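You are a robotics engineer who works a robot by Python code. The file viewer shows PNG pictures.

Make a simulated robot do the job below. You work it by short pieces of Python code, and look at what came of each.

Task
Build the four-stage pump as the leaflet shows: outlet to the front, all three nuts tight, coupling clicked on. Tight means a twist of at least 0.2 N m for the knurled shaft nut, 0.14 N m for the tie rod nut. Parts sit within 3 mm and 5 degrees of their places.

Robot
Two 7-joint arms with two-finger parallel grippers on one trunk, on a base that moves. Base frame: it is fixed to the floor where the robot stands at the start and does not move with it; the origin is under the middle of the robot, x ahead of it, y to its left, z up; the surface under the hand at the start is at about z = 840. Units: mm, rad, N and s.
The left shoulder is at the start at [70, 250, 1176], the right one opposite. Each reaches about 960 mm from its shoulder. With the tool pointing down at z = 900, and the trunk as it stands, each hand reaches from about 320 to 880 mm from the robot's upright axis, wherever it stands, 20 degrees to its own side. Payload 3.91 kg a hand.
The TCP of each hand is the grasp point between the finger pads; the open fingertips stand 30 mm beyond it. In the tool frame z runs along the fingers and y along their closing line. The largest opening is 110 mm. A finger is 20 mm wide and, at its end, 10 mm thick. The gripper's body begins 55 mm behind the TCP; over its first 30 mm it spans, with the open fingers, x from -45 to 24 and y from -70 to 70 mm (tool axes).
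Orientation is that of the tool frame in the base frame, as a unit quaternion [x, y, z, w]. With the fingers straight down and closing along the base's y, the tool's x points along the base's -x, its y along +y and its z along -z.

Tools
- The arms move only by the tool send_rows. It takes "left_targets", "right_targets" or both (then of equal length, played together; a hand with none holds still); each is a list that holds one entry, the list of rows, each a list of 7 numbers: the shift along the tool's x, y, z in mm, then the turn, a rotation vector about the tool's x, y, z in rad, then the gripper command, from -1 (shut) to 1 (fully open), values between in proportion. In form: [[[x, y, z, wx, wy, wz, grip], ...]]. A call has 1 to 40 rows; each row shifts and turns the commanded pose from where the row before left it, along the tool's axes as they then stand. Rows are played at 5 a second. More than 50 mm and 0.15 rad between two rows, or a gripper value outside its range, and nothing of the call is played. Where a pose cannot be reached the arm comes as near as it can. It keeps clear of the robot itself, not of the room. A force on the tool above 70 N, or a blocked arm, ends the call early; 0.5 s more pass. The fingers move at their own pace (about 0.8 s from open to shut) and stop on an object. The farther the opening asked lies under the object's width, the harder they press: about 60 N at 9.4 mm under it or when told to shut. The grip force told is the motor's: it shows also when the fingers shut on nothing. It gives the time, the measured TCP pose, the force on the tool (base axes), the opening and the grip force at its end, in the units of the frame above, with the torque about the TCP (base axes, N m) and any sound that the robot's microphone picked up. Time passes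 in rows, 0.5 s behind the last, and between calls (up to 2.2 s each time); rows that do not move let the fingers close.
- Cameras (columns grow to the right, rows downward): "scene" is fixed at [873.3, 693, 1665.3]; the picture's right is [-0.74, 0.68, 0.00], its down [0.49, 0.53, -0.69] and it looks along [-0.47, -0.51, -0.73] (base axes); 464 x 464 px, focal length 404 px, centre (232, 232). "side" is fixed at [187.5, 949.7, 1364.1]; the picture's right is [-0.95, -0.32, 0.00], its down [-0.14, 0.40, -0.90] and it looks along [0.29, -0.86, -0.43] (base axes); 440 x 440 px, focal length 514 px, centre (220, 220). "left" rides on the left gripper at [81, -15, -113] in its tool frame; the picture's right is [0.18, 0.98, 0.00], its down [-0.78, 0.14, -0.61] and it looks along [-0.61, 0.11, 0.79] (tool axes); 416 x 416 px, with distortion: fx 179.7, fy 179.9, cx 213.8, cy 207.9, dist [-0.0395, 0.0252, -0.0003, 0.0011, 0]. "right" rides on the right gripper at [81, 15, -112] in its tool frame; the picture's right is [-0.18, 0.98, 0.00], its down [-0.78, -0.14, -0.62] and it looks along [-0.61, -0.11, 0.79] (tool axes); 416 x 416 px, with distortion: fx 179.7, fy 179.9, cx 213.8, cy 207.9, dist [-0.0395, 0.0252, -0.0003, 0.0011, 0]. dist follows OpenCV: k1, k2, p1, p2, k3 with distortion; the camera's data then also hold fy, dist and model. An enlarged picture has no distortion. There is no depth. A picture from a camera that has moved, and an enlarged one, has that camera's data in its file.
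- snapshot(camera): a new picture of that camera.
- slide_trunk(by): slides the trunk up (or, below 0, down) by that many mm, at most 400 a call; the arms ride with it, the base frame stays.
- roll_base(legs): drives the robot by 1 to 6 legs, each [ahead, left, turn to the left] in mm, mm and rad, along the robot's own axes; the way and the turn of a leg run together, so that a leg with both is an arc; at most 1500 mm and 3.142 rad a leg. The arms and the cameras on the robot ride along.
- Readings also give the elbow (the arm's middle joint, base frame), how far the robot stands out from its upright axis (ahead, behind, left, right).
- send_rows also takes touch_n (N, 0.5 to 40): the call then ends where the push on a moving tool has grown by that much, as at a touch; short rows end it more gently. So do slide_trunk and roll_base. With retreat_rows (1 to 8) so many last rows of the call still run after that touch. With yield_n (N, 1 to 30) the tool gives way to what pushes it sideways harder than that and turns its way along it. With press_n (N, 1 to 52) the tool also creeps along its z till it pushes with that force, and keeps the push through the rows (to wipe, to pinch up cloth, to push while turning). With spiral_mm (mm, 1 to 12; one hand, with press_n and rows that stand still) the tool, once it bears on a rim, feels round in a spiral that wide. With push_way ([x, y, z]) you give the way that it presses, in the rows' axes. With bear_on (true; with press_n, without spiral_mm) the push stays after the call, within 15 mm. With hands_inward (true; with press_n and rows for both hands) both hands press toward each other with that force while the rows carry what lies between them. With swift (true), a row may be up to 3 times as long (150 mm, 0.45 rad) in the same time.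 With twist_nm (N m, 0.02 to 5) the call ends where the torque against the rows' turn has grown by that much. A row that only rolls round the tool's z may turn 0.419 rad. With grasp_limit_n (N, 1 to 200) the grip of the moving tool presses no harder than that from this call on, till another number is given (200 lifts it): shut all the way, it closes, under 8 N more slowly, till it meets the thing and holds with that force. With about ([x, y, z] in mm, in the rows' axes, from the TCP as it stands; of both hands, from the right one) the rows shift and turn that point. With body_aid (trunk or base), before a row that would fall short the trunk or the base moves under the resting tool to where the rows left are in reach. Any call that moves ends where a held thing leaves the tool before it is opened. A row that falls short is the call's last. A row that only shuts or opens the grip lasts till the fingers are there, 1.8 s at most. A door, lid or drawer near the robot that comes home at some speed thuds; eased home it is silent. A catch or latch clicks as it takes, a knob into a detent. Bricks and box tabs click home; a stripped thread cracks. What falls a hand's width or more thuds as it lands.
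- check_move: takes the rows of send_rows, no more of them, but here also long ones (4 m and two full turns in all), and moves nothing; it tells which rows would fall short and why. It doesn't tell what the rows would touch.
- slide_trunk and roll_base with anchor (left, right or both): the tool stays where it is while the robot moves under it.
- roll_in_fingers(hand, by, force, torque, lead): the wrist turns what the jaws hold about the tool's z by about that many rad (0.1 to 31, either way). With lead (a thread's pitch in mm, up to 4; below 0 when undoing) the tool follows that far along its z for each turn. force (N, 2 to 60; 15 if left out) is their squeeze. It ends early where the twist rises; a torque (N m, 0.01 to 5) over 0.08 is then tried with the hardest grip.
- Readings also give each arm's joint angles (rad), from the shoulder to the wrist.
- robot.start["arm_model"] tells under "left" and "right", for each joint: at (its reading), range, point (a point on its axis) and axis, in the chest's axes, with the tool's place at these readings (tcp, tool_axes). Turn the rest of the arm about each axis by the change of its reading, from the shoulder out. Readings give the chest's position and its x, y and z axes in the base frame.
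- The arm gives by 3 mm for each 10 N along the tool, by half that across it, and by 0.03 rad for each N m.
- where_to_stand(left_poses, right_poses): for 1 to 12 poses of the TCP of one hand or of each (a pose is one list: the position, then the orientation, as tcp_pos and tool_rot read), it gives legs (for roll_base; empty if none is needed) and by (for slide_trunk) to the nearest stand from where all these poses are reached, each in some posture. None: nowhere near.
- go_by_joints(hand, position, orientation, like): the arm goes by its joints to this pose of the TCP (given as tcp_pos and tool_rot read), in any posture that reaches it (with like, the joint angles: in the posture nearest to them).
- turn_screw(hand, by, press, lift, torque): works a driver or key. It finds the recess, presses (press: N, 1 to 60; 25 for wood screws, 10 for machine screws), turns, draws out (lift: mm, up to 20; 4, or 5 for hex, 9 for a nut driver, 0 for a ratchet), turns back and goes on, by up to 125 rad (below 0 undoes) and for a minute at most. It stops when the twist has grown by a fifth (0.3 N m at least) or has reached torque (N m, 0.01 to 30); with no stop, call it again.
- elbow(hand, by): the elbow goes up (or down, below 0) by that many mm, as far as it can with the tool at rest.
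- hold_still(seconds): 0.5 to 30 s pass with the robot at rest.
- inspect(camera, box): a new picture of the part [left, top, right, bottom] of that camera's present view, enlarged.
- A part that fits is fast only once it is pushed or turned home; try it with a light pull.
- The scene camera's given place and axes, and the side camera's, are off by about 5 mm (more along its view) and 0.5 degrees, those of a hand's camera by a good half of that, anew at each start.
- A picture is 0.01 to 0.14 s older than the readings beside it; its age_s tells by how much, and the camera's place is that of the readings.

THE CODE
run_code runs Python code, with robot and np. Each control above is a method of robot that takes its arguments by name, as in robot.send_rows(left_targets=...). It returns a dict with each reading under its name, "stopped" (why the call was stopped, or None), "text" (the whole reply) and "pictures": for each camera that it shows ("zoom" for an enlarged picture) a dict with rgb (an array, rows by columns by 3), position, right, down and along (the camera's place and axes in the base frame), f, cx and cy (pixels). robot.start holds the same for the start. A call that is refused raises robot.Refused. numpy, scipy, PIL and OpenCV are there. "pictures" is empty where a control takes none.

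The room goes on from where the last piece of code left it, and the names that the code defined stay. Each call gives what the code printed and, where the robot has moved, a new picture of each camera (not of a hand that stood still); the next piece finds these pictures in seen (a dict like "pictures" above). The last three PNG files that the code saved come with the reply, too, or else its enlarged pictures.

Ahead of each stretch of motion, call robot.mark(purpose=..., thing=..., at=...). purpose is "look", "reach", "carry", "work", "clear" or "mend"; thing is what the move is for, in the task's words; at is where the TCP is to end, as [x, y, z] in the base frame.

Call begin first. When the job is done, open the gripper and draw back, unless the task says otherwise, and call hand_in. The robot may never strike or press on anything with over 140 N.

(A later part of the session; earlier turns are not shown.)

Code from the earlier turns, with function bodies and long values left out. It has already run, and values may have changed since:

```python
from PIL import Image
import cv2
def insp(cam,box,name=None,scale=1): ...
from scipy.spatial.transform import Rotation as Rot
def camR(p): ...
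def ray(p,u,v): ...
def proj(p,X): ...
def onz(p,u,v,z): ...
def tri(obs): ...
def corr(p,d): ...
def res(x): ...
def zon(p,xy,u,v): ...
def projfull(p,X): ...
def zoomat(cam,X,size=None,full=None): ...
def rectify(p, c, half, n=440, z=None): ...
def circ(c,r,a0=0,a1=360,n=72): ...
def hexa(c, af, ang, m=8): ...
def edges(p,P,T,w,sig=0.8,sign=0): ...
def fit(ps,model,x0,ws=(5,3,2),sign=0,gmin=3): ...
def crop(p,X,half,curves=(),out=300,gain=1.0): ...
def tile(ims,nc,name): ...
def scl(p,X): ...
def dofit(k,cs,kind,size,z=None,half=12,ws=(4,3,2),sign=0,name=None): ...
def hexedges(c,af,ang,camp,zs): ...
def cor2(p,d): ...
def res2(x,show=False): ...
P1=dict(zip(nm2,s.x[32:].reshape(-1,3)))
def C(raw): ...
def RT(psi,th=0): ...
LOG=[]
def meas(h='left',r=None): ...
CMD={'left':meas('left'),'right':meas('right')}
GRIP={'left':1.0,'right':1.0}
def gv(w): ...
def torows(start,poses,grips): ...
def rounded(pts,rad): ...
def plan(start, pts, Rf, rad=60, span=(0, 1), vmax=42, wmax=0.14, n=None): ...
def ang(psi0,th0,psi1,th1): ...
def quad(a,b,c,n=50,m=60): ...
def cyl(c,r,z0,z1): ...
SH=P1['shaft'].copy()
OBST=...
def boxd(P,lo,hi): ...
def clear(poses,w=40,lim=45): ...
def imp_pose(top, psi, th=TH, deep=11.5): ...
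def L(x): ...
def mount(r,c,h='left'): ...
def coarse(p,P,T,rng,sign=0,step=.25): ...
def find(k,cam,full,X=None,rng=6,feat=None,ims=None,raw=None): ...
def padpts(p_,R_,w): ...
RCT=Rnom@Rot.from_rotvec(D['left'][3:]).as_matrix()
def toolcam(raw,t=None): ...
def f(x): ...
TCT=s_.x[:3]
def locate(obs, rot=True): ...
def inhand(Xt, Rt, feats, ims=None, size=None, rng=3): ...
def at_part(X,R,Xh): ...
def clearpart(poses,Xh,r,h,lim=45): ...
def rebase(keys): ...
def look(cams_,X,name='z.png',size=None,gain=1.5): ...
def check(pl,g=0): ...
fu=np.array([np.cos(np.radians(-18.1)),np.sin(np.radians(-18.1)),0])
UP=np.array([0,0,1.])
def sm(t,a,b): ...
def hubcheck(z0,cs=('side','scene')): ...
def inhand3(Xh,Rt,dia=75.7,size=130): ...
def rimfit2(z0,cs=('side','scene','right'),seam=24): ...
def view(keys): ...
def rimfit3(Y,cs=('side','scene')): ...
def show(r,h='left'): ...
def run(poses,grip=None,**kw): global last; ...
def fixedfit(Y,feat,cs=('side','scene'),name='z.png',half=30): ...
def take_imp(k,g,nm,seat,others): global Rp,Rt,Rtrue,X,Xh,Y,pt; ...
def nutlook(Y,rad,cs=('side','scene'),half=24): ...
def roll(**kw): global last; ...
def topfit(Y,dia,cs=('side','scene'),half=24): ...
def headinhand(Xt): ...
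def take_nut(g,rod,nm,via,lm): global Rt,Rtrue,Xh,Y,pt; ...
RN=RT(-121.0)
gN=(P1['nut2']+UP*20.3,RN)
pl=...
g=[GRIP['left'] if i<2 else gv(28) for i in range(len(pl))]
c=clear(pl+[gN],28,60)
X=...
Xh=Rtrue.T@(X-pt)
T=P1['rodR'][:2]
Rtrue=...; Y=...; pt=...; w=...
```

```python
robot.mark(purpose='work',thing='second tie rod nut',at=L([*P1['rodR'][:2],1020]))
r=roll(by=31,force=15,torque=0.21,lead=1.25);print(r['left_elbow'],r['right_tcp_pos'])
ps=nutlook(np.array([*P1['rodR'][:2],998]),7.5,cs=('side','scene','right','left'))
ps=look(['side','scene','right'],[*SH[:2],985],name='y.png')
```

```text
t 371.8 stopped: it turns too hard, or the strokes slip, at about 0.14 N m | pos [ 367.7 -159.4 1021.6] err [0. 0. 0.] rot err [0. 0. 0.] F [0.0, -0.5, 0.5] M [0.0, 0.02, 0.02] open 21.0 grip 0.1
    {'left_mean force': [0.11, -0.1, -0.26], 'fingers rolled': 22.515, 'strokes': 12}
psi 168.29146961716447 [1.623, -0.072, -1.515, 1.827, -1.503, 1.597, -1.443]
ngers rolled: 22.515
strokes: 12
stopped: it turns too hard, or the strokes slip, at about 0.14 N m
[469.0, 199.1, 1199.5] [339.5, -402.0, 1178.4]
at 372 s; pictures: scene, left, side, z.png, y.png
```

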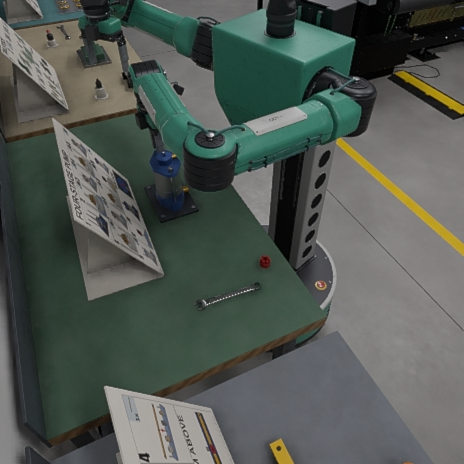

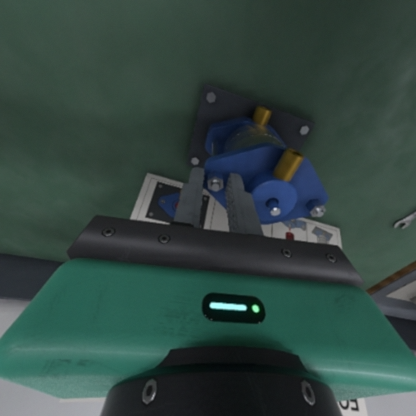

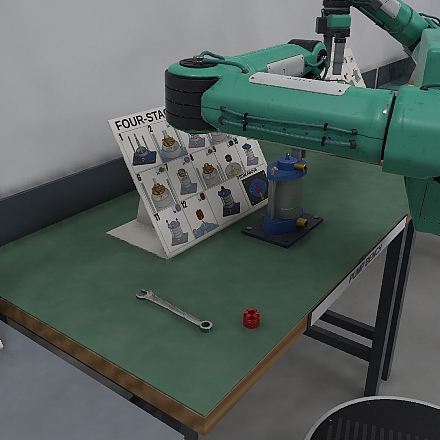

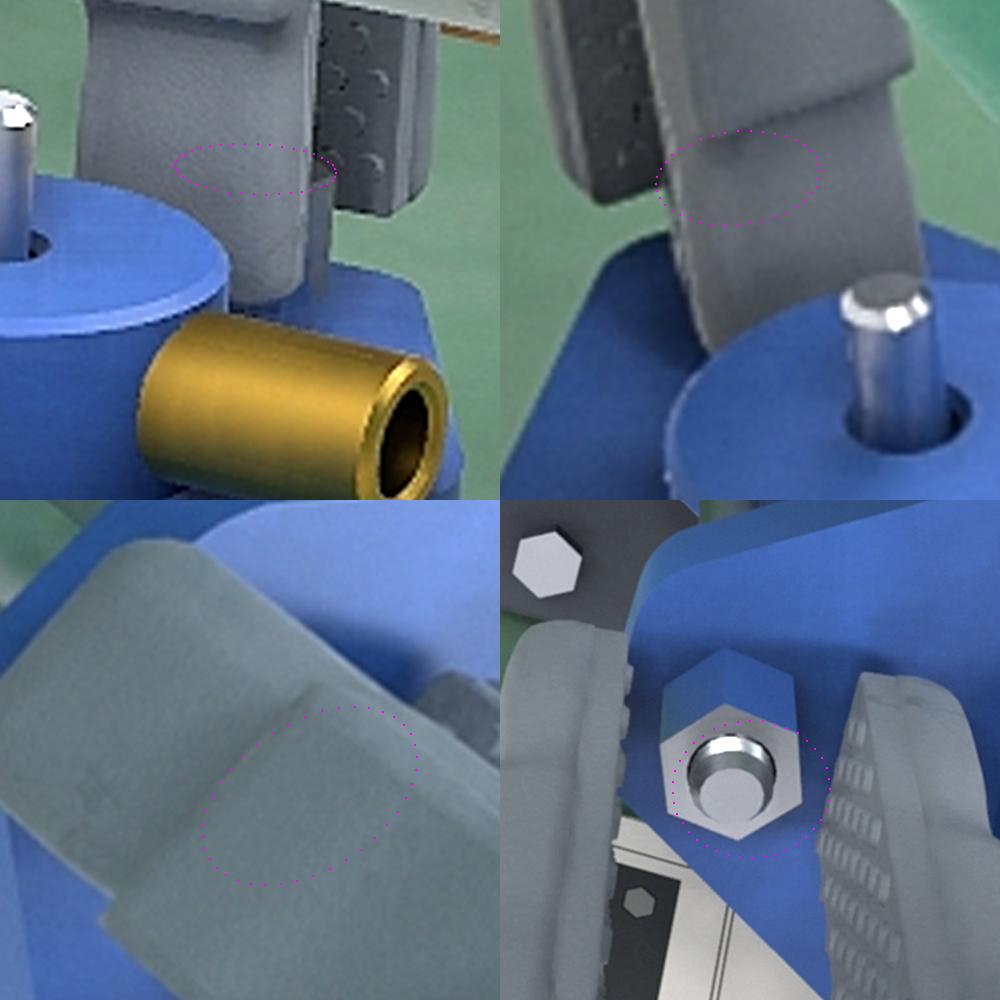

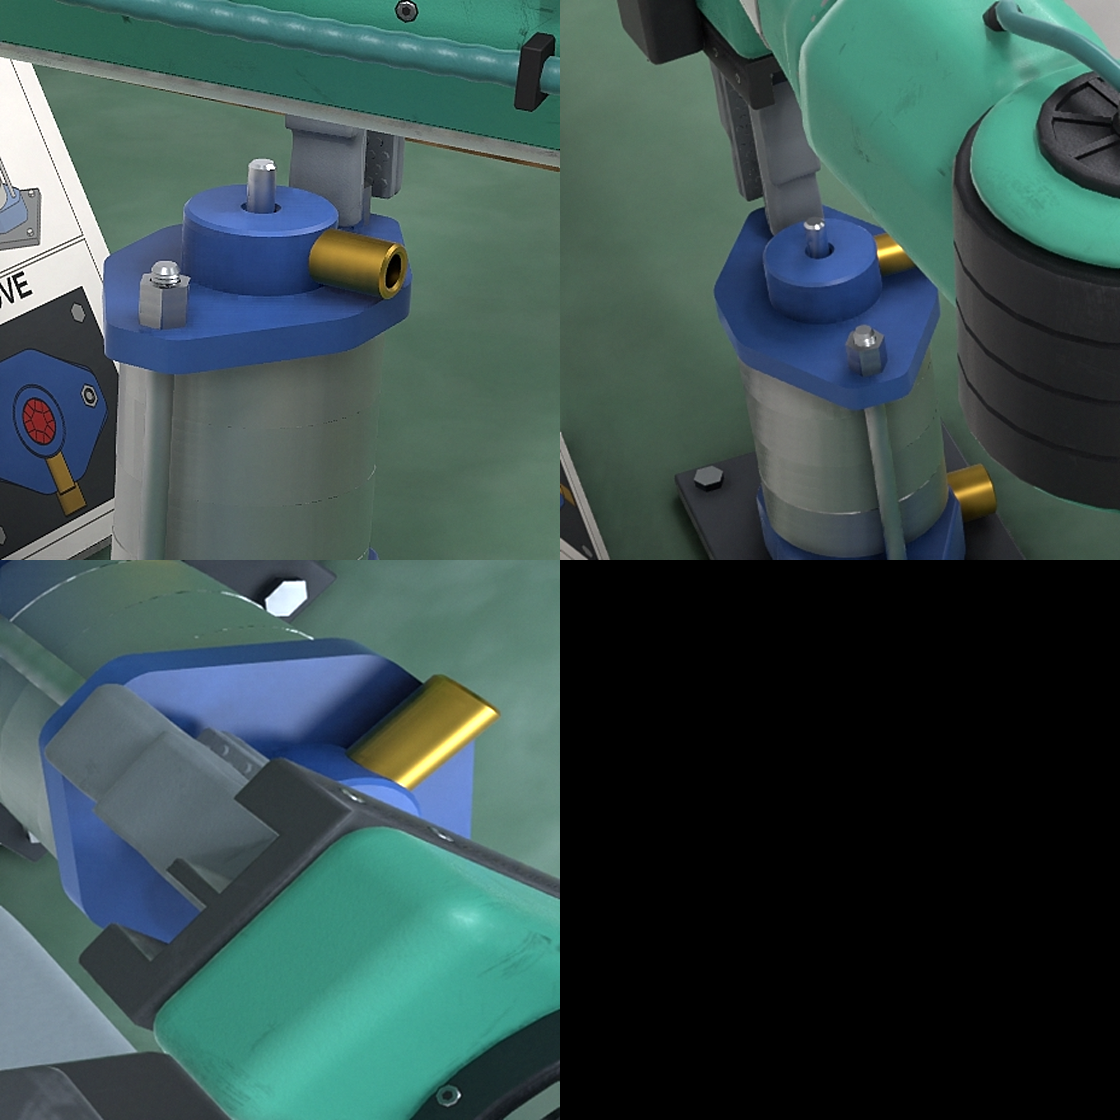

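```python
def truecam(raw):
    q=dict(raw);q['position']=pt+Rtrue@TCT;q['right'],q['down'],q['along']=(Rtrue@RCT).T;return q
def nutstate(rods=('rodL','rodR')):
    full=truecam(robot.snapshot(camera='left')['pictures']['left']);ims=[];out={}
    for k in rods:
        c=np.array([*P1[k][:2],998.]);p=truecam(zoomat('left',c,full=full))
        best=max(((np.sqrt(edges(p,*hexa(c+UP*dz,13,a),.6)[2]).sum(),dz,a) for dz in np.arange(-1,2.1,.25) for a in range(0,60,3)))
        m=lambda x:hexa([x[0],x[1],998+best[1]],x[2],x[3]);x,e,n=fit(p,m,[*c[:2],13,best[2]],ws=(3,2,1.5))
        z,d=zon(p,c,*proj(p,[x[0],x[1],998+best[1]]))
        m2=lambda x:circ([x[0],x[1],1002.31],x[2]/2);x2,e2,_=fit(p,m2,[*c[:2],5.9],ws=(2.5,2,1.5));z2,d2=zon(p,c,*proj(p,[x2[0],x2[1],1002.31]))
        print(k,'nut top z %.2f side %.2f af %.2f angle %.1f (%.2f) | rod tip z %.2f side %.2f dia %.2f'%(z,d,x[2],x[3]%60,e,z2,d2,x2[2]));out[k]=(z,x[3]%60)
        ims.append(crop(p,c-UP*4,scl(p,c)*20,[m(x)[0],m2(x2)[0][::3]],450,1.6))
    tile(ims,2,'h.png');return out
pt,Rtrue,w=rebase(['b--','b-+','b+-'])
ns=nutstate();print('psi',np.degrees(np.arctan2(Rtrue[1,0],Rtrue[0,0])))
```

```text
b-- left at [ 315.11 -163.83  854.39] d [-1.22 -1.63] size [11.32 11.8 ] 0.01 48
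  b-+ left at [359.65 -28.23 854.4 ] d [-1.27 -2.38] size [11.35 11.71] 0.03 48
  b+- left at [ 403.63 -192.85  854.39] d [-1.68 -1.55] size [11.38 11.76] 0.01 48
true [ 368.05 -158.08 1020.2 ] off [ 0.35  1.32 -1.4 ] rot [ 0.08 -0.07 -0.04] worst 0.8
rodL nut top z 997.50 side 0.10 af 13.08 angle 6.6 (0.08) | rod tip z 1002.09 side 0.10 dia 5.98
rodR nut top z 997.97 side 0.13 af 13.07 angle 33.7 (0.01) | rod tip z 1002.24 side 0.14 dia 6.02
psi 168.2476119389574
at 372 s; pictures: a.png, h.png
```

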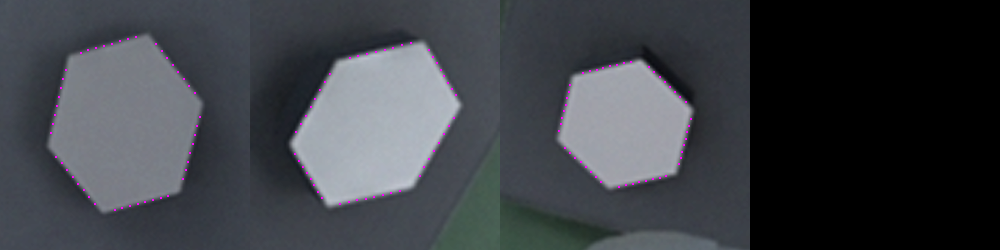

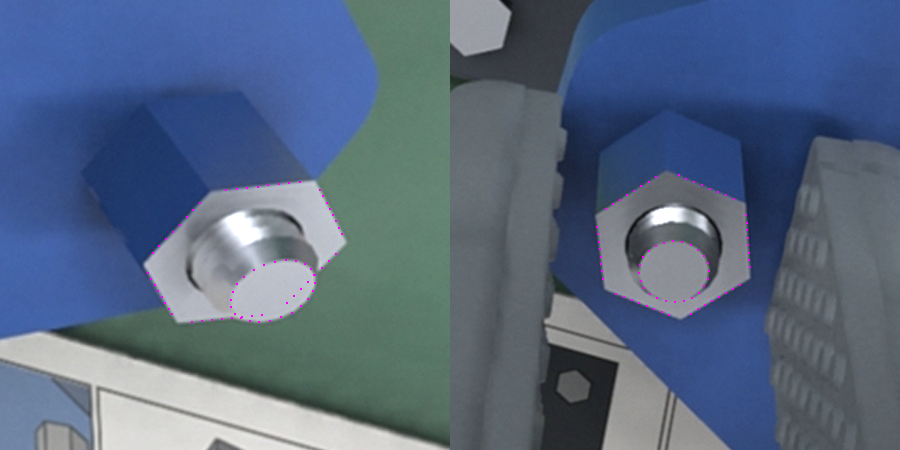

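```python
CMD['left']=(pt,Rtrue);q=np.array([*P1['rodR'][:2],1018.8])+[.2,0,0]
robot.mark(purpose='work',thing='second tie rod nut',at=L(q))
pl=[(pt+(q-pt)*t,RT(168.25+(243.7-168.25)*t)) for t in np.linspace(0,1,11)[1:]]
r=run(pl,gv(21))
r=run([CMD['left']],-1,grasp_limit_n=60)
if np.linalg.norm(r['left_ft_force'])<15 and abs(r['left_moment'][2])<.08:
    r=run([(q-UP*1.25*a/360,RT(243.7-a)) for a in np.arange(4,150,4)],-1,twist_nm=0.21)
    R=meas()[1];print('psi',np.degrees(np.arctan2(R[1,0],R[0,0]))%360);print(r['text'][-300:])
```

```text
t 374.3 stopped: None | pos [ 365.7 -157.1 1018.7] err [-1.51  0.71 -0.1 ] rot err [-0.23 -0.28 -0.2 ] F [-0.8, 0.3, 0.1] M [-0.02, 0.0, -0.02] open 21.0 grip 0.2
t 374.8 stopped: None | pos [ 366.6 -159.  1020.7] err [-0.61 -1.19  1.9 ] rot err [-0.13 -0.22 -0.2 ] F [0.9, -0.7, 0.3] M [0.05, 0.03, 0.07] open 11.8 grip 59.7
    {'left_mean force': [0.52, -0.29, 0.1]}
t 380.1 stopped: stopped in row 12 (left hand): the torque grew by the amount asked; the commanded pose is now the measured one | pos [ 366.8 -159.3 1020.5] err [-0.41 -1.49  2.21] rot err [ -0.37  -0.02 104.  ] F [1.7, -1.4, 0.2] M [-0.07, -0.1, -0.16] open 11.8 grip 59.9
psi 199.6976765414214
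x, y, heading: [3.8, -0.7, -0.002]
stands out: [539.0, 290.0, 311.0, 724.0]
chest position: [4.2, -3.2, 1176.6]
chest axes: [[1.0, 0.0, -0.0032], [0.0, 1.0, 0.0024], [0.0032, -0.0024, 1.0]]
stopped in row 12 (left hand): the torque grew by the amount asked; the commanded pose is now the measured one
at 380 s; pictures: scene, left, side
```

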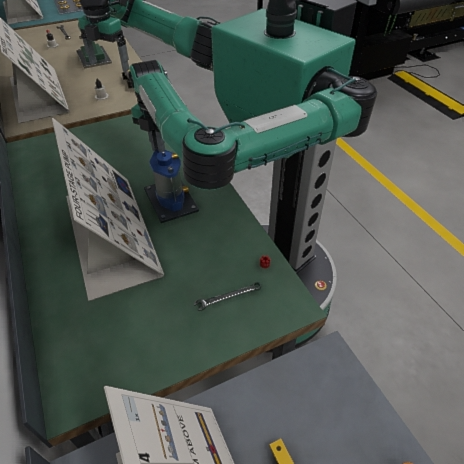

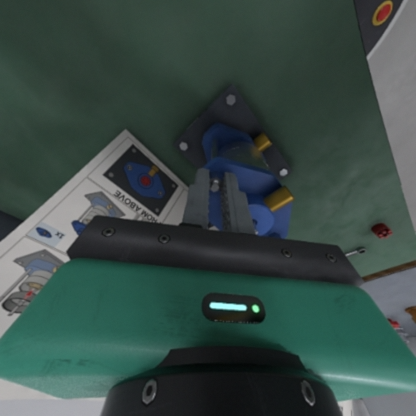

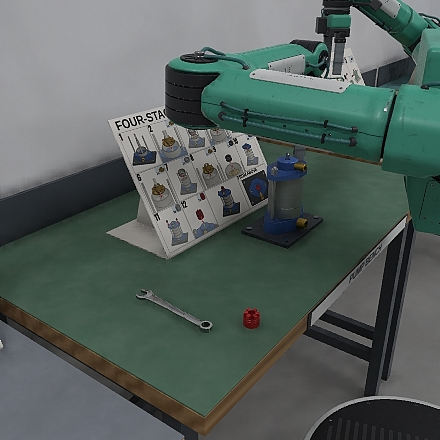

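```python
pt,Rtrue,w=rebase(['b--','b-+','b+-'])
ns=nutstate(('rodR',));print('psi',np.degrees(np.arctan2(Rtrue[1,0],Rtrue[0,0]))%360)
ps=look(['side','scene'],[*SH[:2],985],name='y.png')
```

```text
b-- left at [ 315.24 -164.89  854.39] d [-1.1  -2.69] size [11.36 11.75] 0.03 48
  b-+ left at [359.85 -28.72 854.4 ] d [-1.07 -2.87] size [11.44 11.79] 0.01 48
  b+- left at [ 404.17 -193.96  854.39] d [-1.14 -2.67] size [11.4 11.7] 0.01 48
true [ 367.75 -157.18 1019.09] off [ 0.95  2.12 -1.41] rot [ 0.05 -0.03  0.02] worst 0.9
rodR nut top z 997.82 side 0.04 af 13.09 angle 49.9 (0.07) | rod tip z 1002.14 side 0.03 dia 5.97
psi 199.71888916117268
at 380 s; pictures: a.png, h.png, y.png
```

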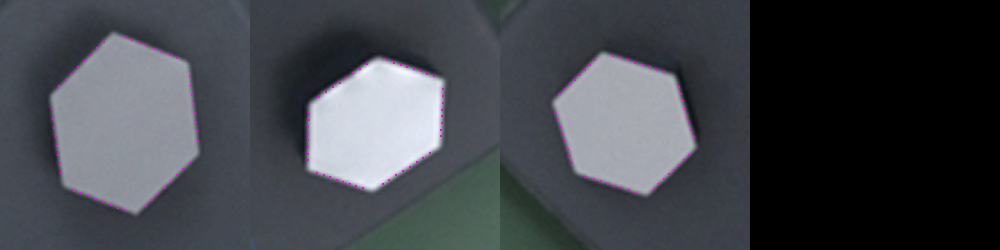

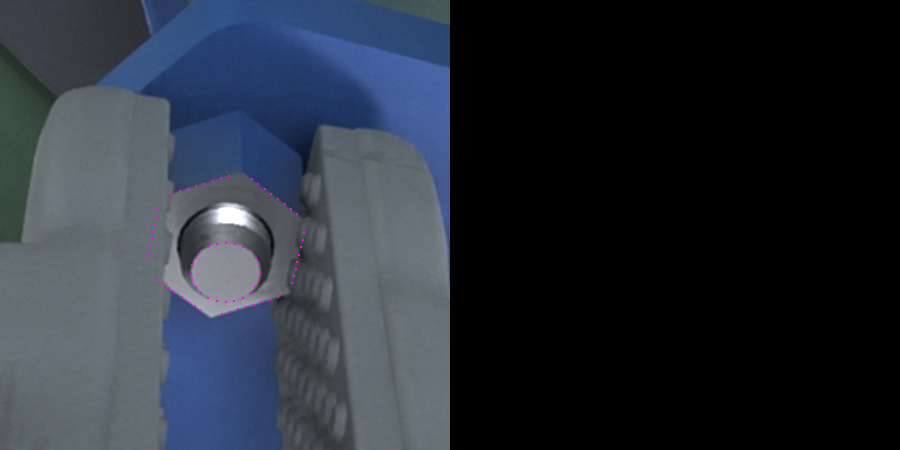

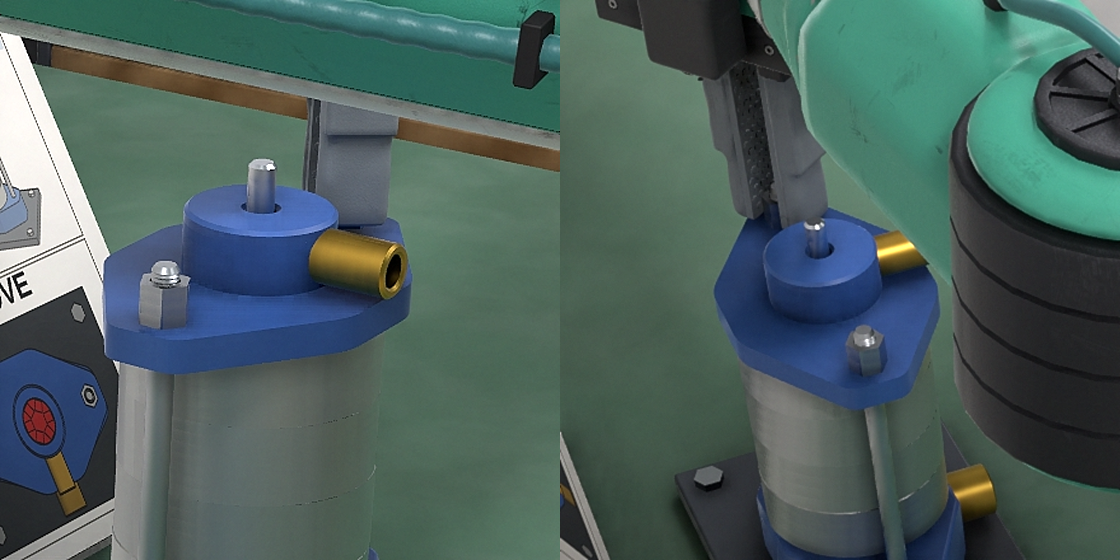

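```python
CMD['left']=(pt,Rtrue)
Rz=lambda a:Rot.from_rotvec([0,0,np.radians(a)]).as_matrix()
r=run([(pt,Rz(-a)@Rtrue) for a in(1.5,3,4,4,4)],-1)
print(r['text'])
pt,Rtrue,w=rebase(['b--','b-+','b+-']);ns=nutstate(('rodR',))
```

```text
t 381.2 stopped: None | pos [ 366.8 -159.3 1020.5] err [-0.95 -2.12  1.41] rot err [0.17 0.18 0.83] F [-1.0, 0.3, -0.8] M [0.04, -0.11, 0.16] open 11.8 grip 60.2
    {'left_mean force': [-0.94, 1.57, -0.01]}
t: 381.2
left_tcp_pos: [366.8, -159.3, 1020.5]
left_tool_rot: [-0.144, 0.99, 0.0, 0.001]
left_ft_force: [-1.0, 0.3, -0.8]
left_mean force: [-0.94, 1.57, -0.01]
left_moment: [0.04, -0.11, 0.16]
left_opening: 11.8
left_grasp_force: 60.2
left_joint angles: [1.637, -0.075, -1.529, 1.831, -1.503, 1.587, -0.944]
left_elbow: [465.2, 202.1, 1204.4]
right_tcp_pos: [339.5, -401.8, 1178.5]
right_tool_rot: [-0.173, 0.985, 0.003, 0.002]
right_ft_force: [0.1, 0.5, -0.2]
right_mean force: [-0.33, 0.44, -0.05]
right_moment: [0.0, 0.01, 0.03]
right_opening: 109.8
right_grasp_force: 0.1
right_joint angles: [2.035, 1.487, -1.395, 2.271, -1.098, 2.011, -2.594]
right_elbow: [118.6, -645.7, 1206.9]
left joints allow a turn about the tool's z of: [1.92, -4.014]
trunk travel left (down, up): [-611.0, 329.0]
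robot x, y, heading: [3.8, -0.7, -0.002]
stands out: [539.0, 290.0, 311.0, 723.0]
chest position: [3.7, -2.8, 1176.6]
chest axes: [[1.0, 0.0001, -0.0028], [-0.0001, 1.0, 0.002], [0.0028, -0.002, 1.0]]
  b-- left at [ 316.04 -165.22  854.39] d [-0.3  -3.01] size [11.35 11.77] 0.01 48
  b-+ left at [360.76 -29.46 854.4 ] d [-0.16 -3.6 ] size [11.41 11.51] 0.1 48
  b+- left at [ 404.67 -194.36  854.39] d [-0.64 -3.07] size [11.38 11.66] 0.01 48
true [ 367.84 -157.41 1019.06] off [ 0.09 -0.24 -0.03] rot [0.11 0.09 0.87] worst 1.5
rodR nut top z 997.70 side 0.10 af 13.08 angle 47.1 (0.08) | rod tip z 1002.03 side 0.10 dia 5.97
at 381 s; pictures: scene, left, side, a.png, h.png
```

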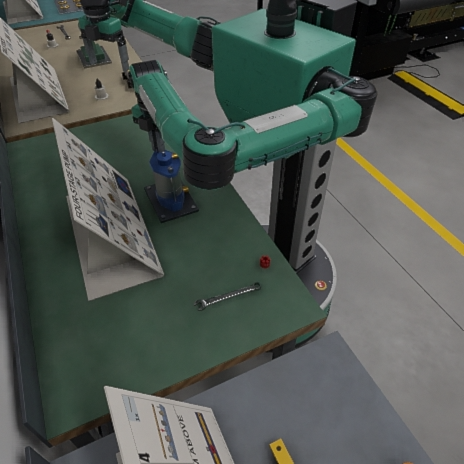

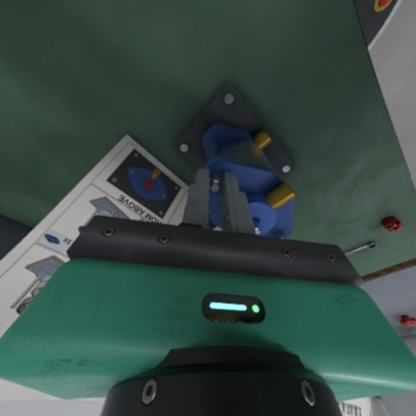

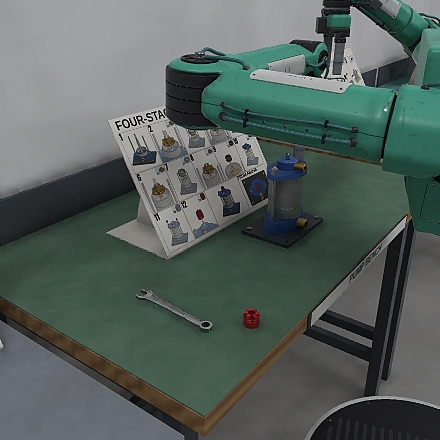

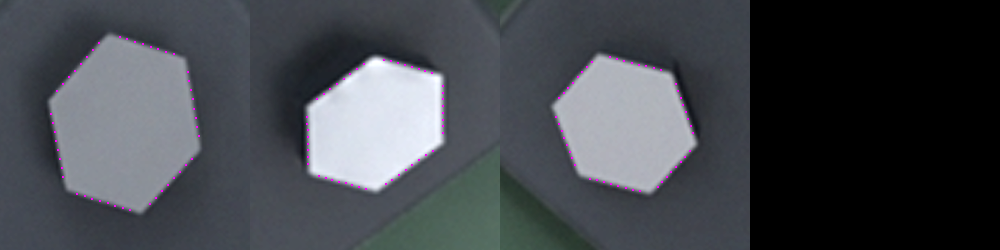

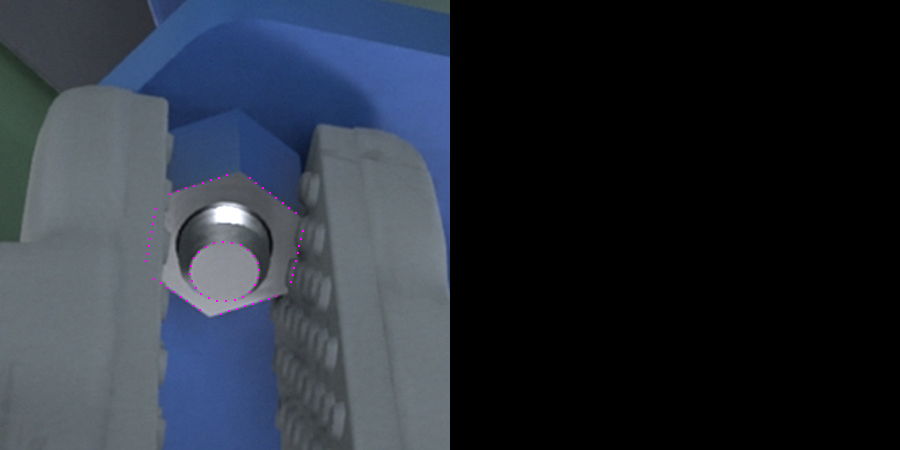

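```python
tot=0
for i in range(4):
    p0,R0=CMD['left']
    r=run([(p0-UP*1.25*a/360,Rz(-a)@R0) for a in(4,8,12,15,17)],-1);tot+=17
    print(tot,r['left_moment'])
    if r['stopped'] or r['left_moment'][2]>=0.215: break
pt,Rtrue,w=rebase(['b--','b-+']);ns=nutstate(('rodR',));print('psi',np.degrees(np.arctan2(Rtrue[1,0],Rtrue[0,0]))%360)
```

```text
t 382.6 stopped: None | pos [ 366.9 -159.4 1020.5] err [-0.85 -2.22  1.47] rot err [-0.12  0.01  1.17] F [-2.5, 1.9, -0.4] M [-0.02, -0.02, 0.37] open 11.8 grip 59.7
17 [-0.02, -0.02, 0.37]
  b-- left at [ 314.29 -163.95  854.39] d [-2.05 -1.74] size [11.39 11.69] 0.09 48
  b-+ left at [359.31 -27.67 854.4 ] d [-1.6  -1.82] size [11.43 11.66] 0.1 48
true [ 368.2  -157.7  1018.94] off [ 0.46 -0.53 -0.08] rot [0.05 0.11 1.35] worst 2.2
rodR nut top z 997.98 side 0.23 af 13.04 angle 31.1 (0.09) | rod tip z 1002.36 side 0.26 dia 5.97
psi 180.06891934739963
at 383 s; pictures: scene, left, side, a.png, h.png
```

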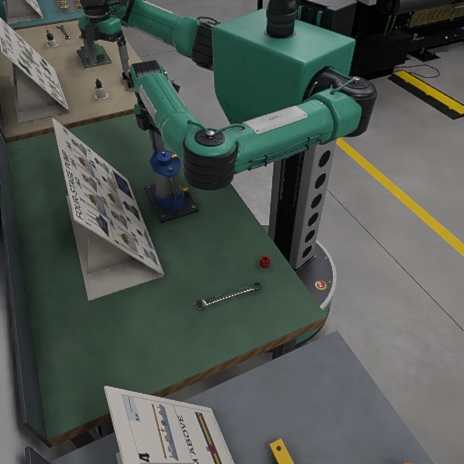

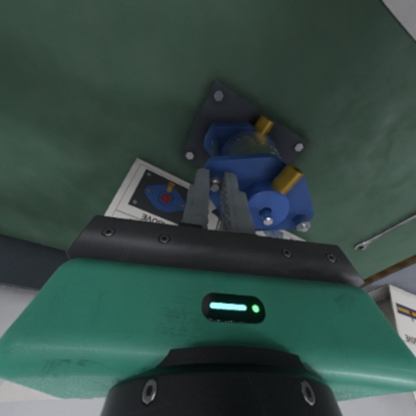

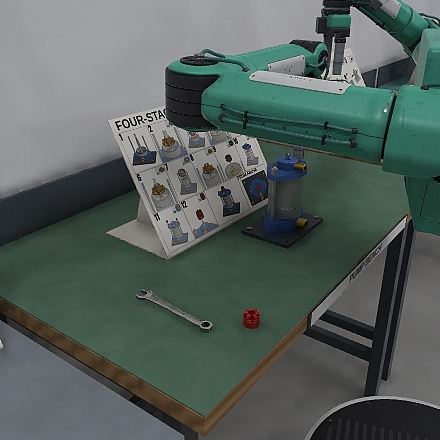

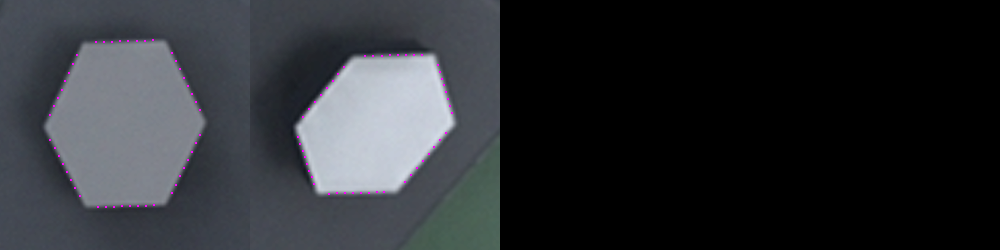

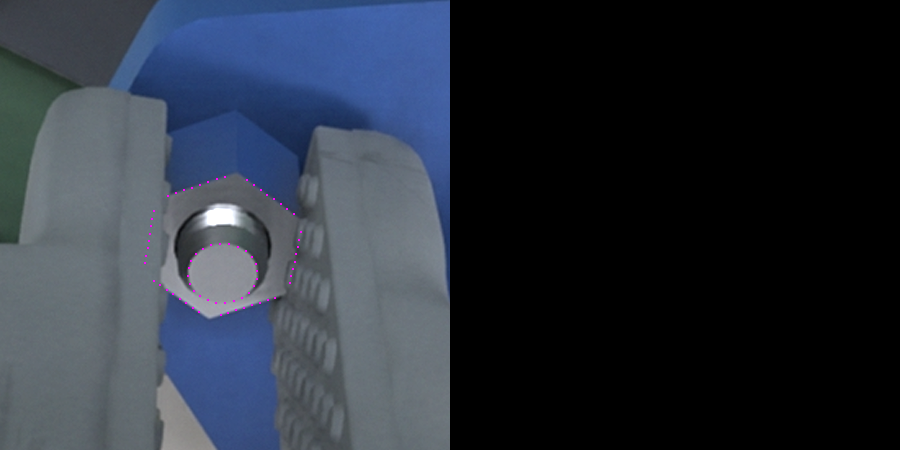

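```python
print([k for k in LOG[-1] if 'sound' in k or 'heard' in k],[ (x['t'],k,x[k]) for x in LOG for k in x if 'sound' in k or 'heard' in k])
robot.mark(purpose='clear',thing='second tie rod nut',at=L(pt))
r=run([CMD['left']],gv(24))
pt,Rtrue,w=rebase(['b--','b-+']);ns=nutstate();CMD['left']=(pt,Rtrue)
psiL=(ns['rodL'][1]+90-190)%60+190;RL=RT(psiL);q=np.array([*P1['rodL'][:2],1018.8]);print(psiL)
pl=plan(CMD['left'],[pt+UP*52,q+UP*52,q+UP*20],RL,rad=[24,24],span=(.15,.9),vmax=26)
c=clear(pl,24,25);print(len(pl),c)
if w<3 and min(v[0] for v in c.values())>4.5:
    robot.mark(purpose='reach',thing='first tie rod nut',at=L(q))
    r=run(pl)
    pt,Rtrue,w=rebase(['b--','b-+'])
```

```text
[] []
t 383.2 stopped: None | pos [ 367.5 -159.6 1020.6] err [-0.25 -2.42  1.57] rot err [-0.    0.23  0.82] F [0.1, 0.0, 0.3] M [-0.02, 0.01, 0.02] open 23.9 grip 0.1
    {'left_mean force': [-0.53, 1.01, -0.57]}
  b-- left at [ 314.85 -162.56  854.39] d [-1.49 -0.35] size [11.33 11.75] 0.0 48
  b-+ left at [359.33 -26.91 854.4 ] d [-1.59 -1.05] size [11.38 11.51] 0.02 48
true [ 368.84 -158.55 1018.93] off [ 1.09 -1.37 -0.1 ] rot [0.22 0.26 0.8 ] worst 0.5
rodL nut top z 997.50 side 0.36 af 13.07 angle 6.1 (0.10) | rod tip z 1002.07 side 0.34 dia 5.96
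rodR nut top z 997.95 side 0.30 af 13.06 angle 30.9 (0.09) | rod tip z 1002.44 side 0.32 dia 6.06
216.06256454831694
9 {'shaft': (18.7, 'fing', 0), 'rodR': (7.3, 'fing', 0), 'ring': (21.2, 'fing', 0), 'boss': (6.8, 'fing', 0), 'plate': (11.2, 'fing', 0), 'rodL': (10.3, 'fing', 8)}
t 385.6 stopped: None | pos [ 395.7  -58.5 1040.5] err [-3.55  0.8   1.7 ] rot err [-0.15 -0.29 -0.32] F [0.3, 0.4, -0.2] M [-0.02, 0.01, 0.0] open 23.9 grip 0.0
  b-- left at [ 317.23 -163.11  854.39] d [ 0.89 -0.91] size [11.34 11.65] 0.09 48
  b-+ left at [361.87 -27.06 854.4 ] d [ 0.95 -1.21] size [11.41 11.84] 0.01 48
true [ 397.21  -57.69 1039.23] off [-2.04  1.62  0.43] rot [-0.15 -0.2  -0.33] worst 0.7
at 386 s; pictures: scene, left, side, h.png, a.png
```

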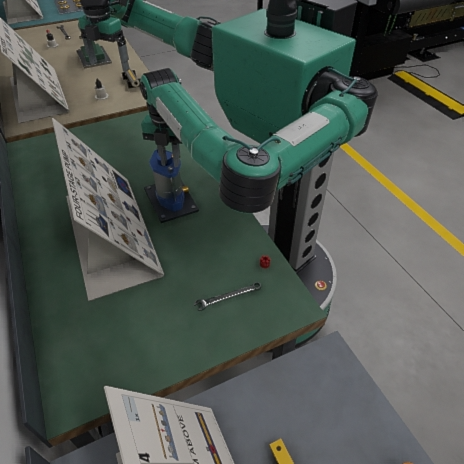

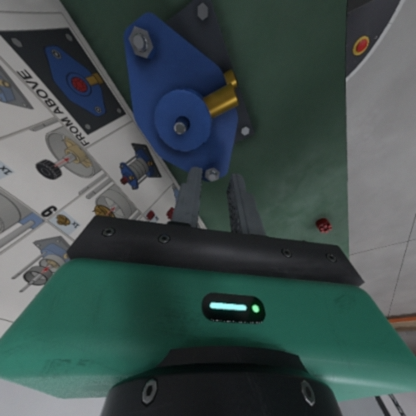

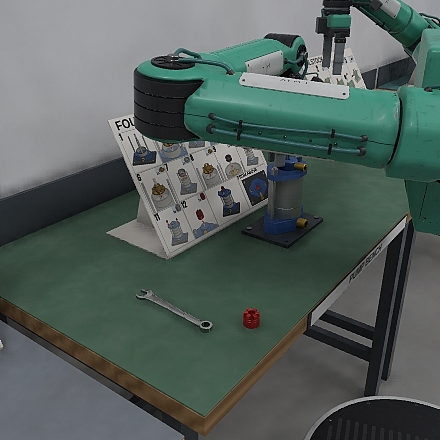

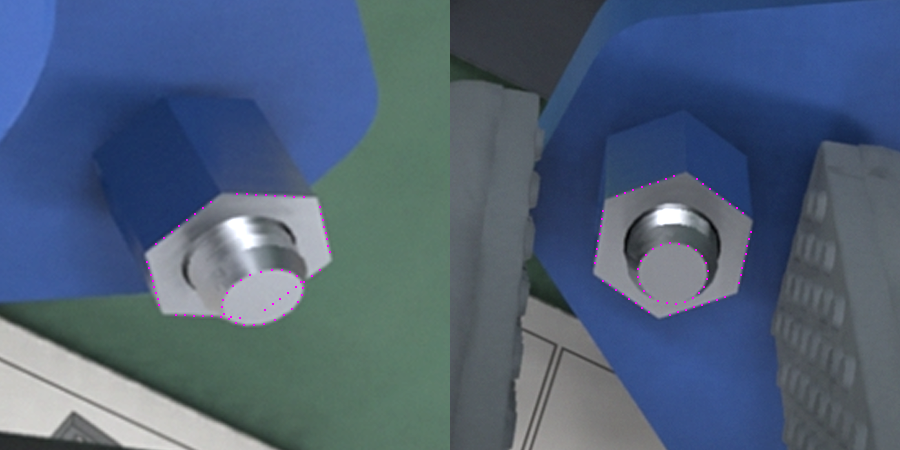

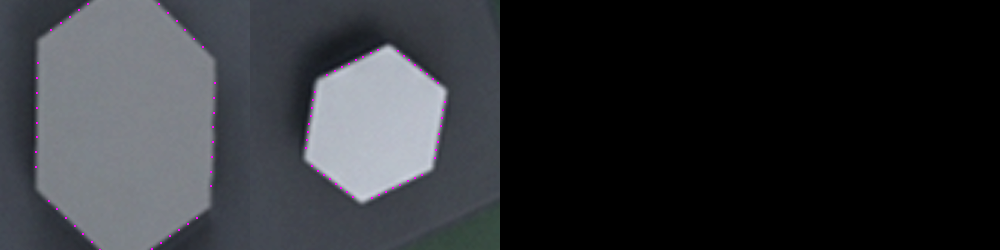

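```python
ns=nutstate(('rodL',))
CMD['left']=(pt,Rtrue);RL=RT(ns['rodL'][1]+210);q2=q+[-.3,.25,0]
r=run([(q2+UP*15,RL),(q2+UP*6,RL),(q2,RL)])
robot.mark(purpose='work',thing='first tie rod nut',at=L(q))
r=run([CMD['left']],-1,grasp_limit_n=60)
tot=0
for i in range(6):
    p0,R0=CMD['left'];st=(1.5,3) if i==0 else ((2,4) if r['left_moment'][2]>.15 else (4,8))
    r=run([(p0,Rz(-a)@R0) for a in st],-1);tot+=st[-1];print(tot,r['left_moment'])
    if r['stopped'] or r['left_moment'][2]>=0.2: break
pt,Rtrue,w=rebase(['b--','b-+']);ns=nutstate(('rodL',))
```

```text
rodL nut top z 997.38 side 0.16 af 13.06 angle 6.6 (0.08) | rod tip z 1002.03 side 0.16 dia 6.02
t 386.5 stopped: None | pos [ 398.6  -60.3 1019.6] err [-0.35 -1.25  0.8 ] rot err [-0.18 -0.18  0.08] F [-0.1, -0.3, -0.4] M [-0.01, 0.01, 0.01] open 23.9 grip 0.1
t 387.1 stopped: None | pos [ 398.6  -60.3 1019.4] err [-0.35 -1.25  0.6 ] rot err [-0.07 -0.14  0.08] F [-0.9, 1.6, 1.6] M [-0.03, 0.06, 0.01] open 11.7 grip 60.1
    {'left_mean force': [-0.79, 0.79, 1.07]}
t 387.8 stopped: None | pos [ 398.7  -60.3 1019.4] err [-0.25 -1.25  0.6 ] rot err [0.11 0.03 1.16] F [-2.4, 0.4, -1.2] M [0.05, 0.01, 0.38] open 11.7 grip 59.3
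3 [0.05, 0.01, 0.38]
  b-- left at [ 315.11 -164.79  854.39] d [-1.23 -2.59] size [11.36 11.3 ] 0.1 33
  b-+ left at [360.59 -29.03 854.4 ] d [-0.33 -3.18] size [11.4  11.32] 0.01 48
true [ 399.64  -58.93 1018.36] off [ 0.7   0.12 -0.44] rot [0.13 0.1  1.6 ] worst 5.6
rodL nut top z 997.70 side 0.07 af 13.04 angle 6.4 (0.08) | rod tip z 1002.27 side 0.09 dia 5.98
at 388 s; pictures: scene, left, side, a.png, h.png
```

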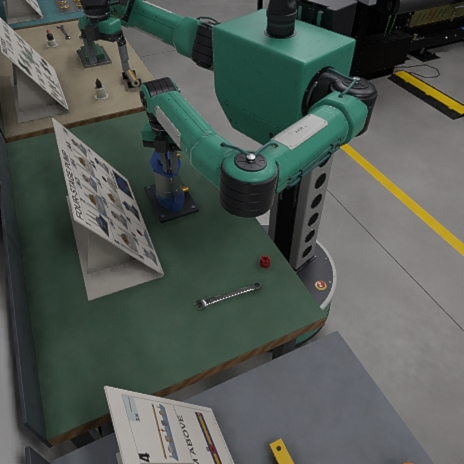

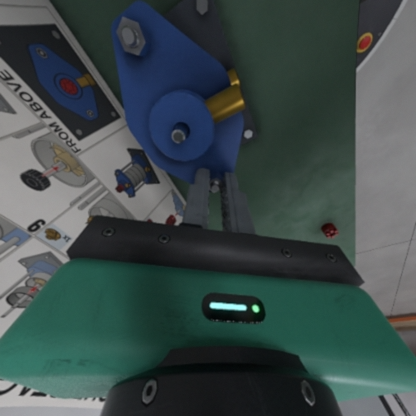

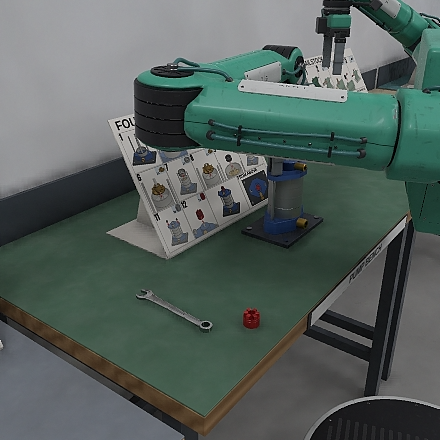

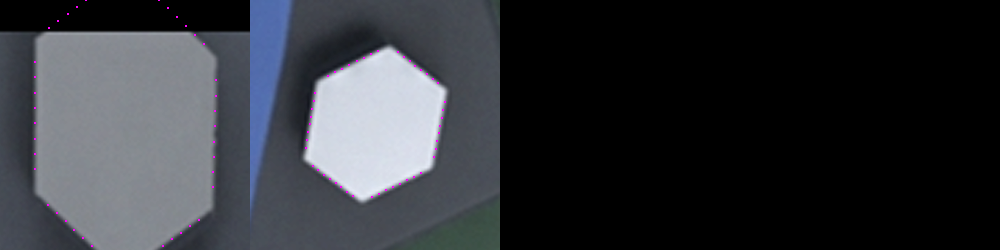

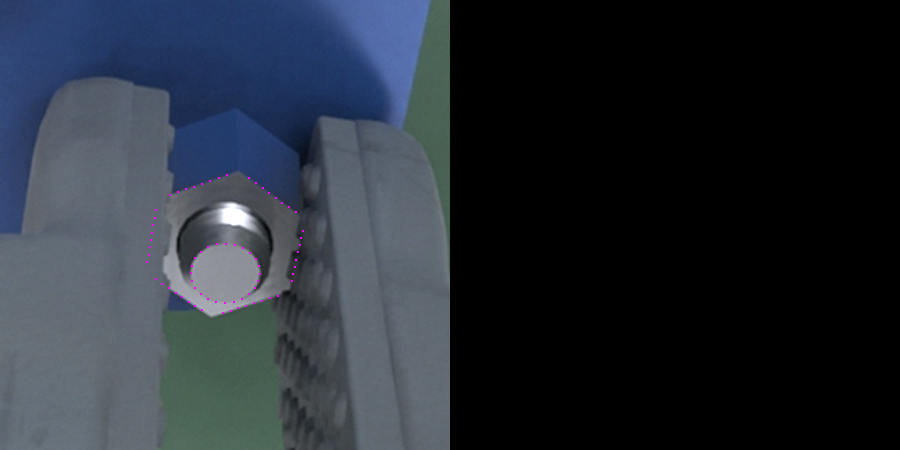

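```python
p=robot.inspect(camera='left',box=[10,45,110,145])['pictures']['zoom']
p2=robot.inspect(camera='left',box=[25,67,95,137])['pictures']['zoom']
Image.fromarray(np.clip(cv2.resize(p['rgb'],(1000,1000),interpolation=cv2.INTER_CUBIC)*1.8,0,255).astype(np.uint8)).save('a.png')
LEAF=p
ps=[C(zoomat(c,P1['coup'])) for c in('side','scene')]
m=lambda x:circ(x[:3],x[3]/2)
ims=[]
for p in ps:
    ims.append(np.clip(rectify(p,P1['coup'],20,450)*1.8,0,255).astype(np.uint8))
for p in ps:
    ims.append(crop(p,P1['coup']-UP*10,scl(p,P1['coup'])*22,[circ(P1['coup']-UP*a,14,n=40)[0] for a in(7,23)],450,1.8))
tile(ims,2,'b.png');print(P1['coup'])
```

```text
[357.76 263.62 863.25]
at 388 s; pictures: a.png, b.png
```

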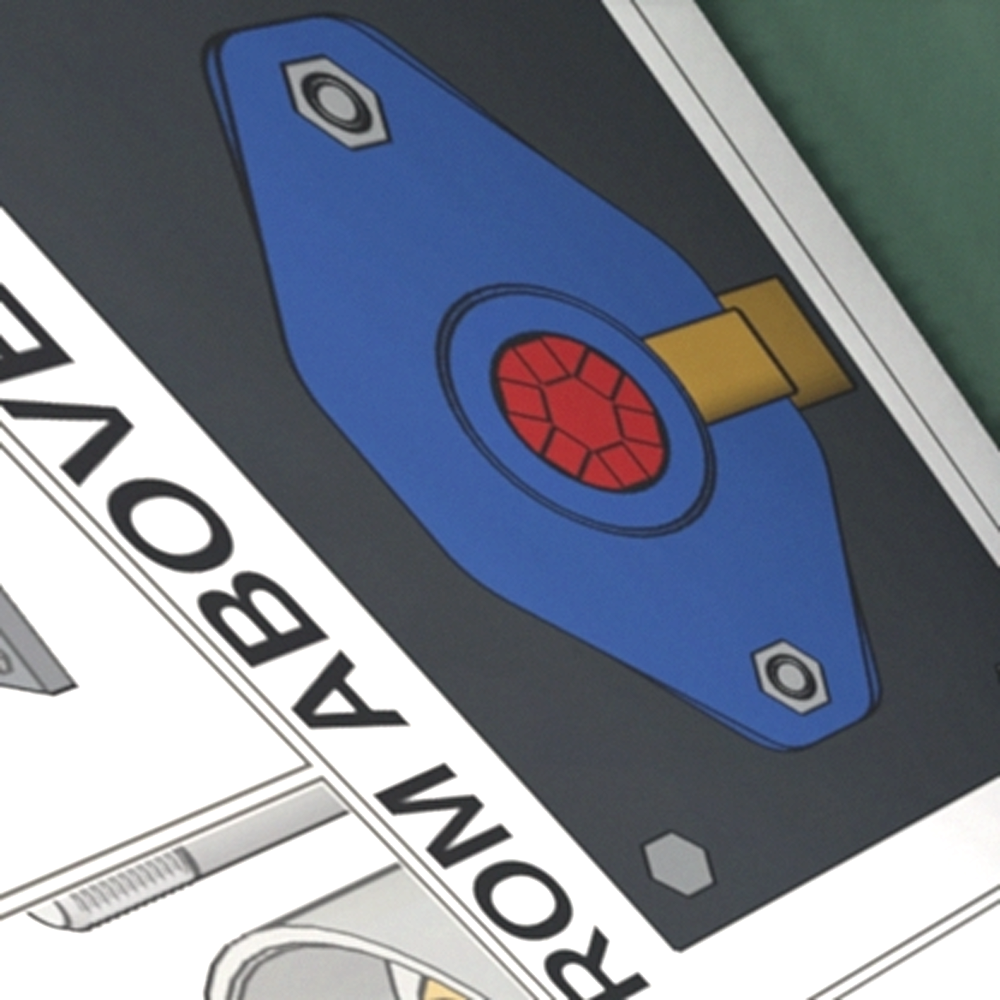

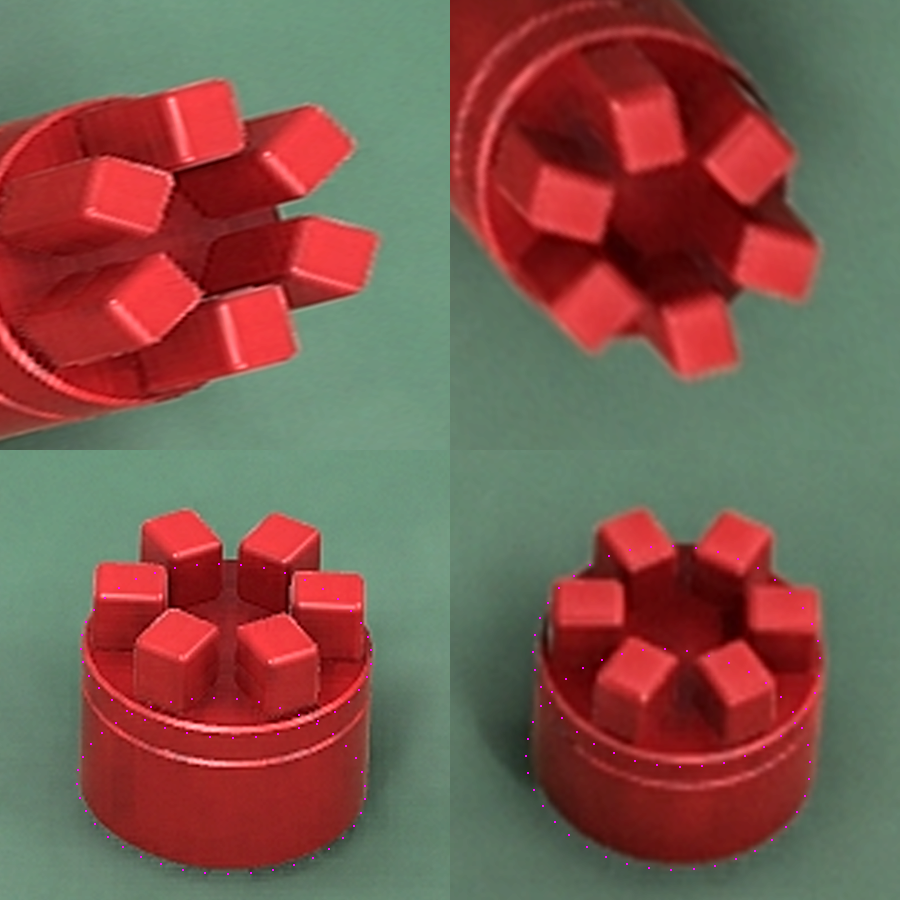

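```python
JW=[6.2,13,6.2]
def jaws(c,a0,d=None):
    ri,ro,w=d if d is not None else JW;P=[];T=[]
    for k in range(6):
        a=np.radians(a0+60*k);n=np.array([np.cos(a),np.sin(a),0]);t=np.array([-n[1],n[0],0])
        for s_ in(-.25,0,.25):
            P+=[c+n*ri+t*w*s_,c+n*ro+t*w*s_];T+=[t,t]
            rr=(ri+ro)/2+(ro-ri)*s_;P+=[c+n*rr+t*w/2,c+n*rr-t*w/2];T+=[n,n]
    return np.array(P),np.array(T)
x,e,n=fit(ps,lambda x:jaws(x[:3],x[3],x[4:]),[*(P1['coup']+[-.3,0,.3]),12.9,*JW],ws=(2.5,2,1.5));print(x,e,n)
P1['coup']=x[:3];aC=x[3];JW=list(x[4:])
robot.mark(purpose='clear',thing='first tie rod nut',at=L(CMD['left'][0]))
r=run([CMD['left']],gv(24))
p0=CMD['left'][0];RQ=RT(-121);gQ=(np.array([*P1['coup'][:2],875.]),RQ)
pl=plan(CMD['left'],[p0+UP*55,[395,120,1040],gQ[0]+UP*105+[5,-20,0],gQ[0]+UP*42],RQ,rad=[30,100,40],span=(.15,.85),vmax=38)
g=[gv(24) if i<2 else gv(46) for i in range(len(pl))]
c=clear(pl[:2],24,25),clear(pl[2:],46,40);print(len(pl),c)
if check(pl) and min(v[0] for v in c[1].values())>15:
    robot.mark(purpose='reach',thing='coupling',at=L(gQ[0]))
    r=run(pl,g);print(r['left_elbow'])
    def coupinhand(Xt,R):
        Rt=R.T;full=robot.snapshot(camera='left')['pictures']['left']
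        def pc(raw):
            q=dict(raw);q['position']=Rt.T@(TCT-Xt);q['right'],q['down'],q['along']=(Rt.T@RCT).T;return q
        p=pc(zoomat('left',[0,0,0],full=pc(full)));m=lambda x:jaws(np.array([x[0],x[1],0]),x[2])
        x0=np.array([0,0,aC]);x0[:2]+=coarse(p,*m(x0),5)[:2];x,e,n=fit(p,m,x0,ws=(3,2.5,2),gmin=1.5);print('  jaws',x,round(e,2),n)
        Image.fromarray(crop(p,[0,0,0],200,[m(x)[0]],700,1.6)).save('h.png');return Xt+Rt@[x[0],x[1],0],x[2]
    Xr,_=coupinhand(np.array([0,0,r['left_tcp_pos'][2]-.8-P1['coup'][2]]),RQ);print(Xr)
```

```text
[357.51 264.16 864.06  13.96   6.02  12.86   5.71] 0.19985858661678485 143
t 388.3 stopped: None | pos [ 399.   -60.7 1019.6] err [ 0.05 -1.65  0.8 ] rot err [-0.19 -0.18  0.29] F [0.5, 0.5, -0.1] M [-0.01, -0.03, -0.02] open 24.2 grip 0.1
    {'left_mean force': [-0.36, 0.32, 0.28]}
13 ({'rodL': (7.6, 'fing', 0), 'boss': (10.9, 'fing', 0), 'plate': (16.1, 'fing', 0)}, {'rodL': (35.0, 'fing', 0), 'coup': (25.5, 'fing', 10)})
every row is in reach
t 391.4 stopped: None | pos [356.2 263.1 915.6] err [-1.31 -1.06 -1.4 ] rot err [ 0.    0.   -0.02] F [0.5, -0.5, 0.1] M [-0.01, 0.01, 0.01] open 46.1 grip 0.1
[237.6, 613.3, 1145.0]
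  jaws [ 0.64  0.59 14.32] 0.6 62
[-0.84 -0.25 50.74]
at 391 s; pictures: scene, left, side, h.png
```

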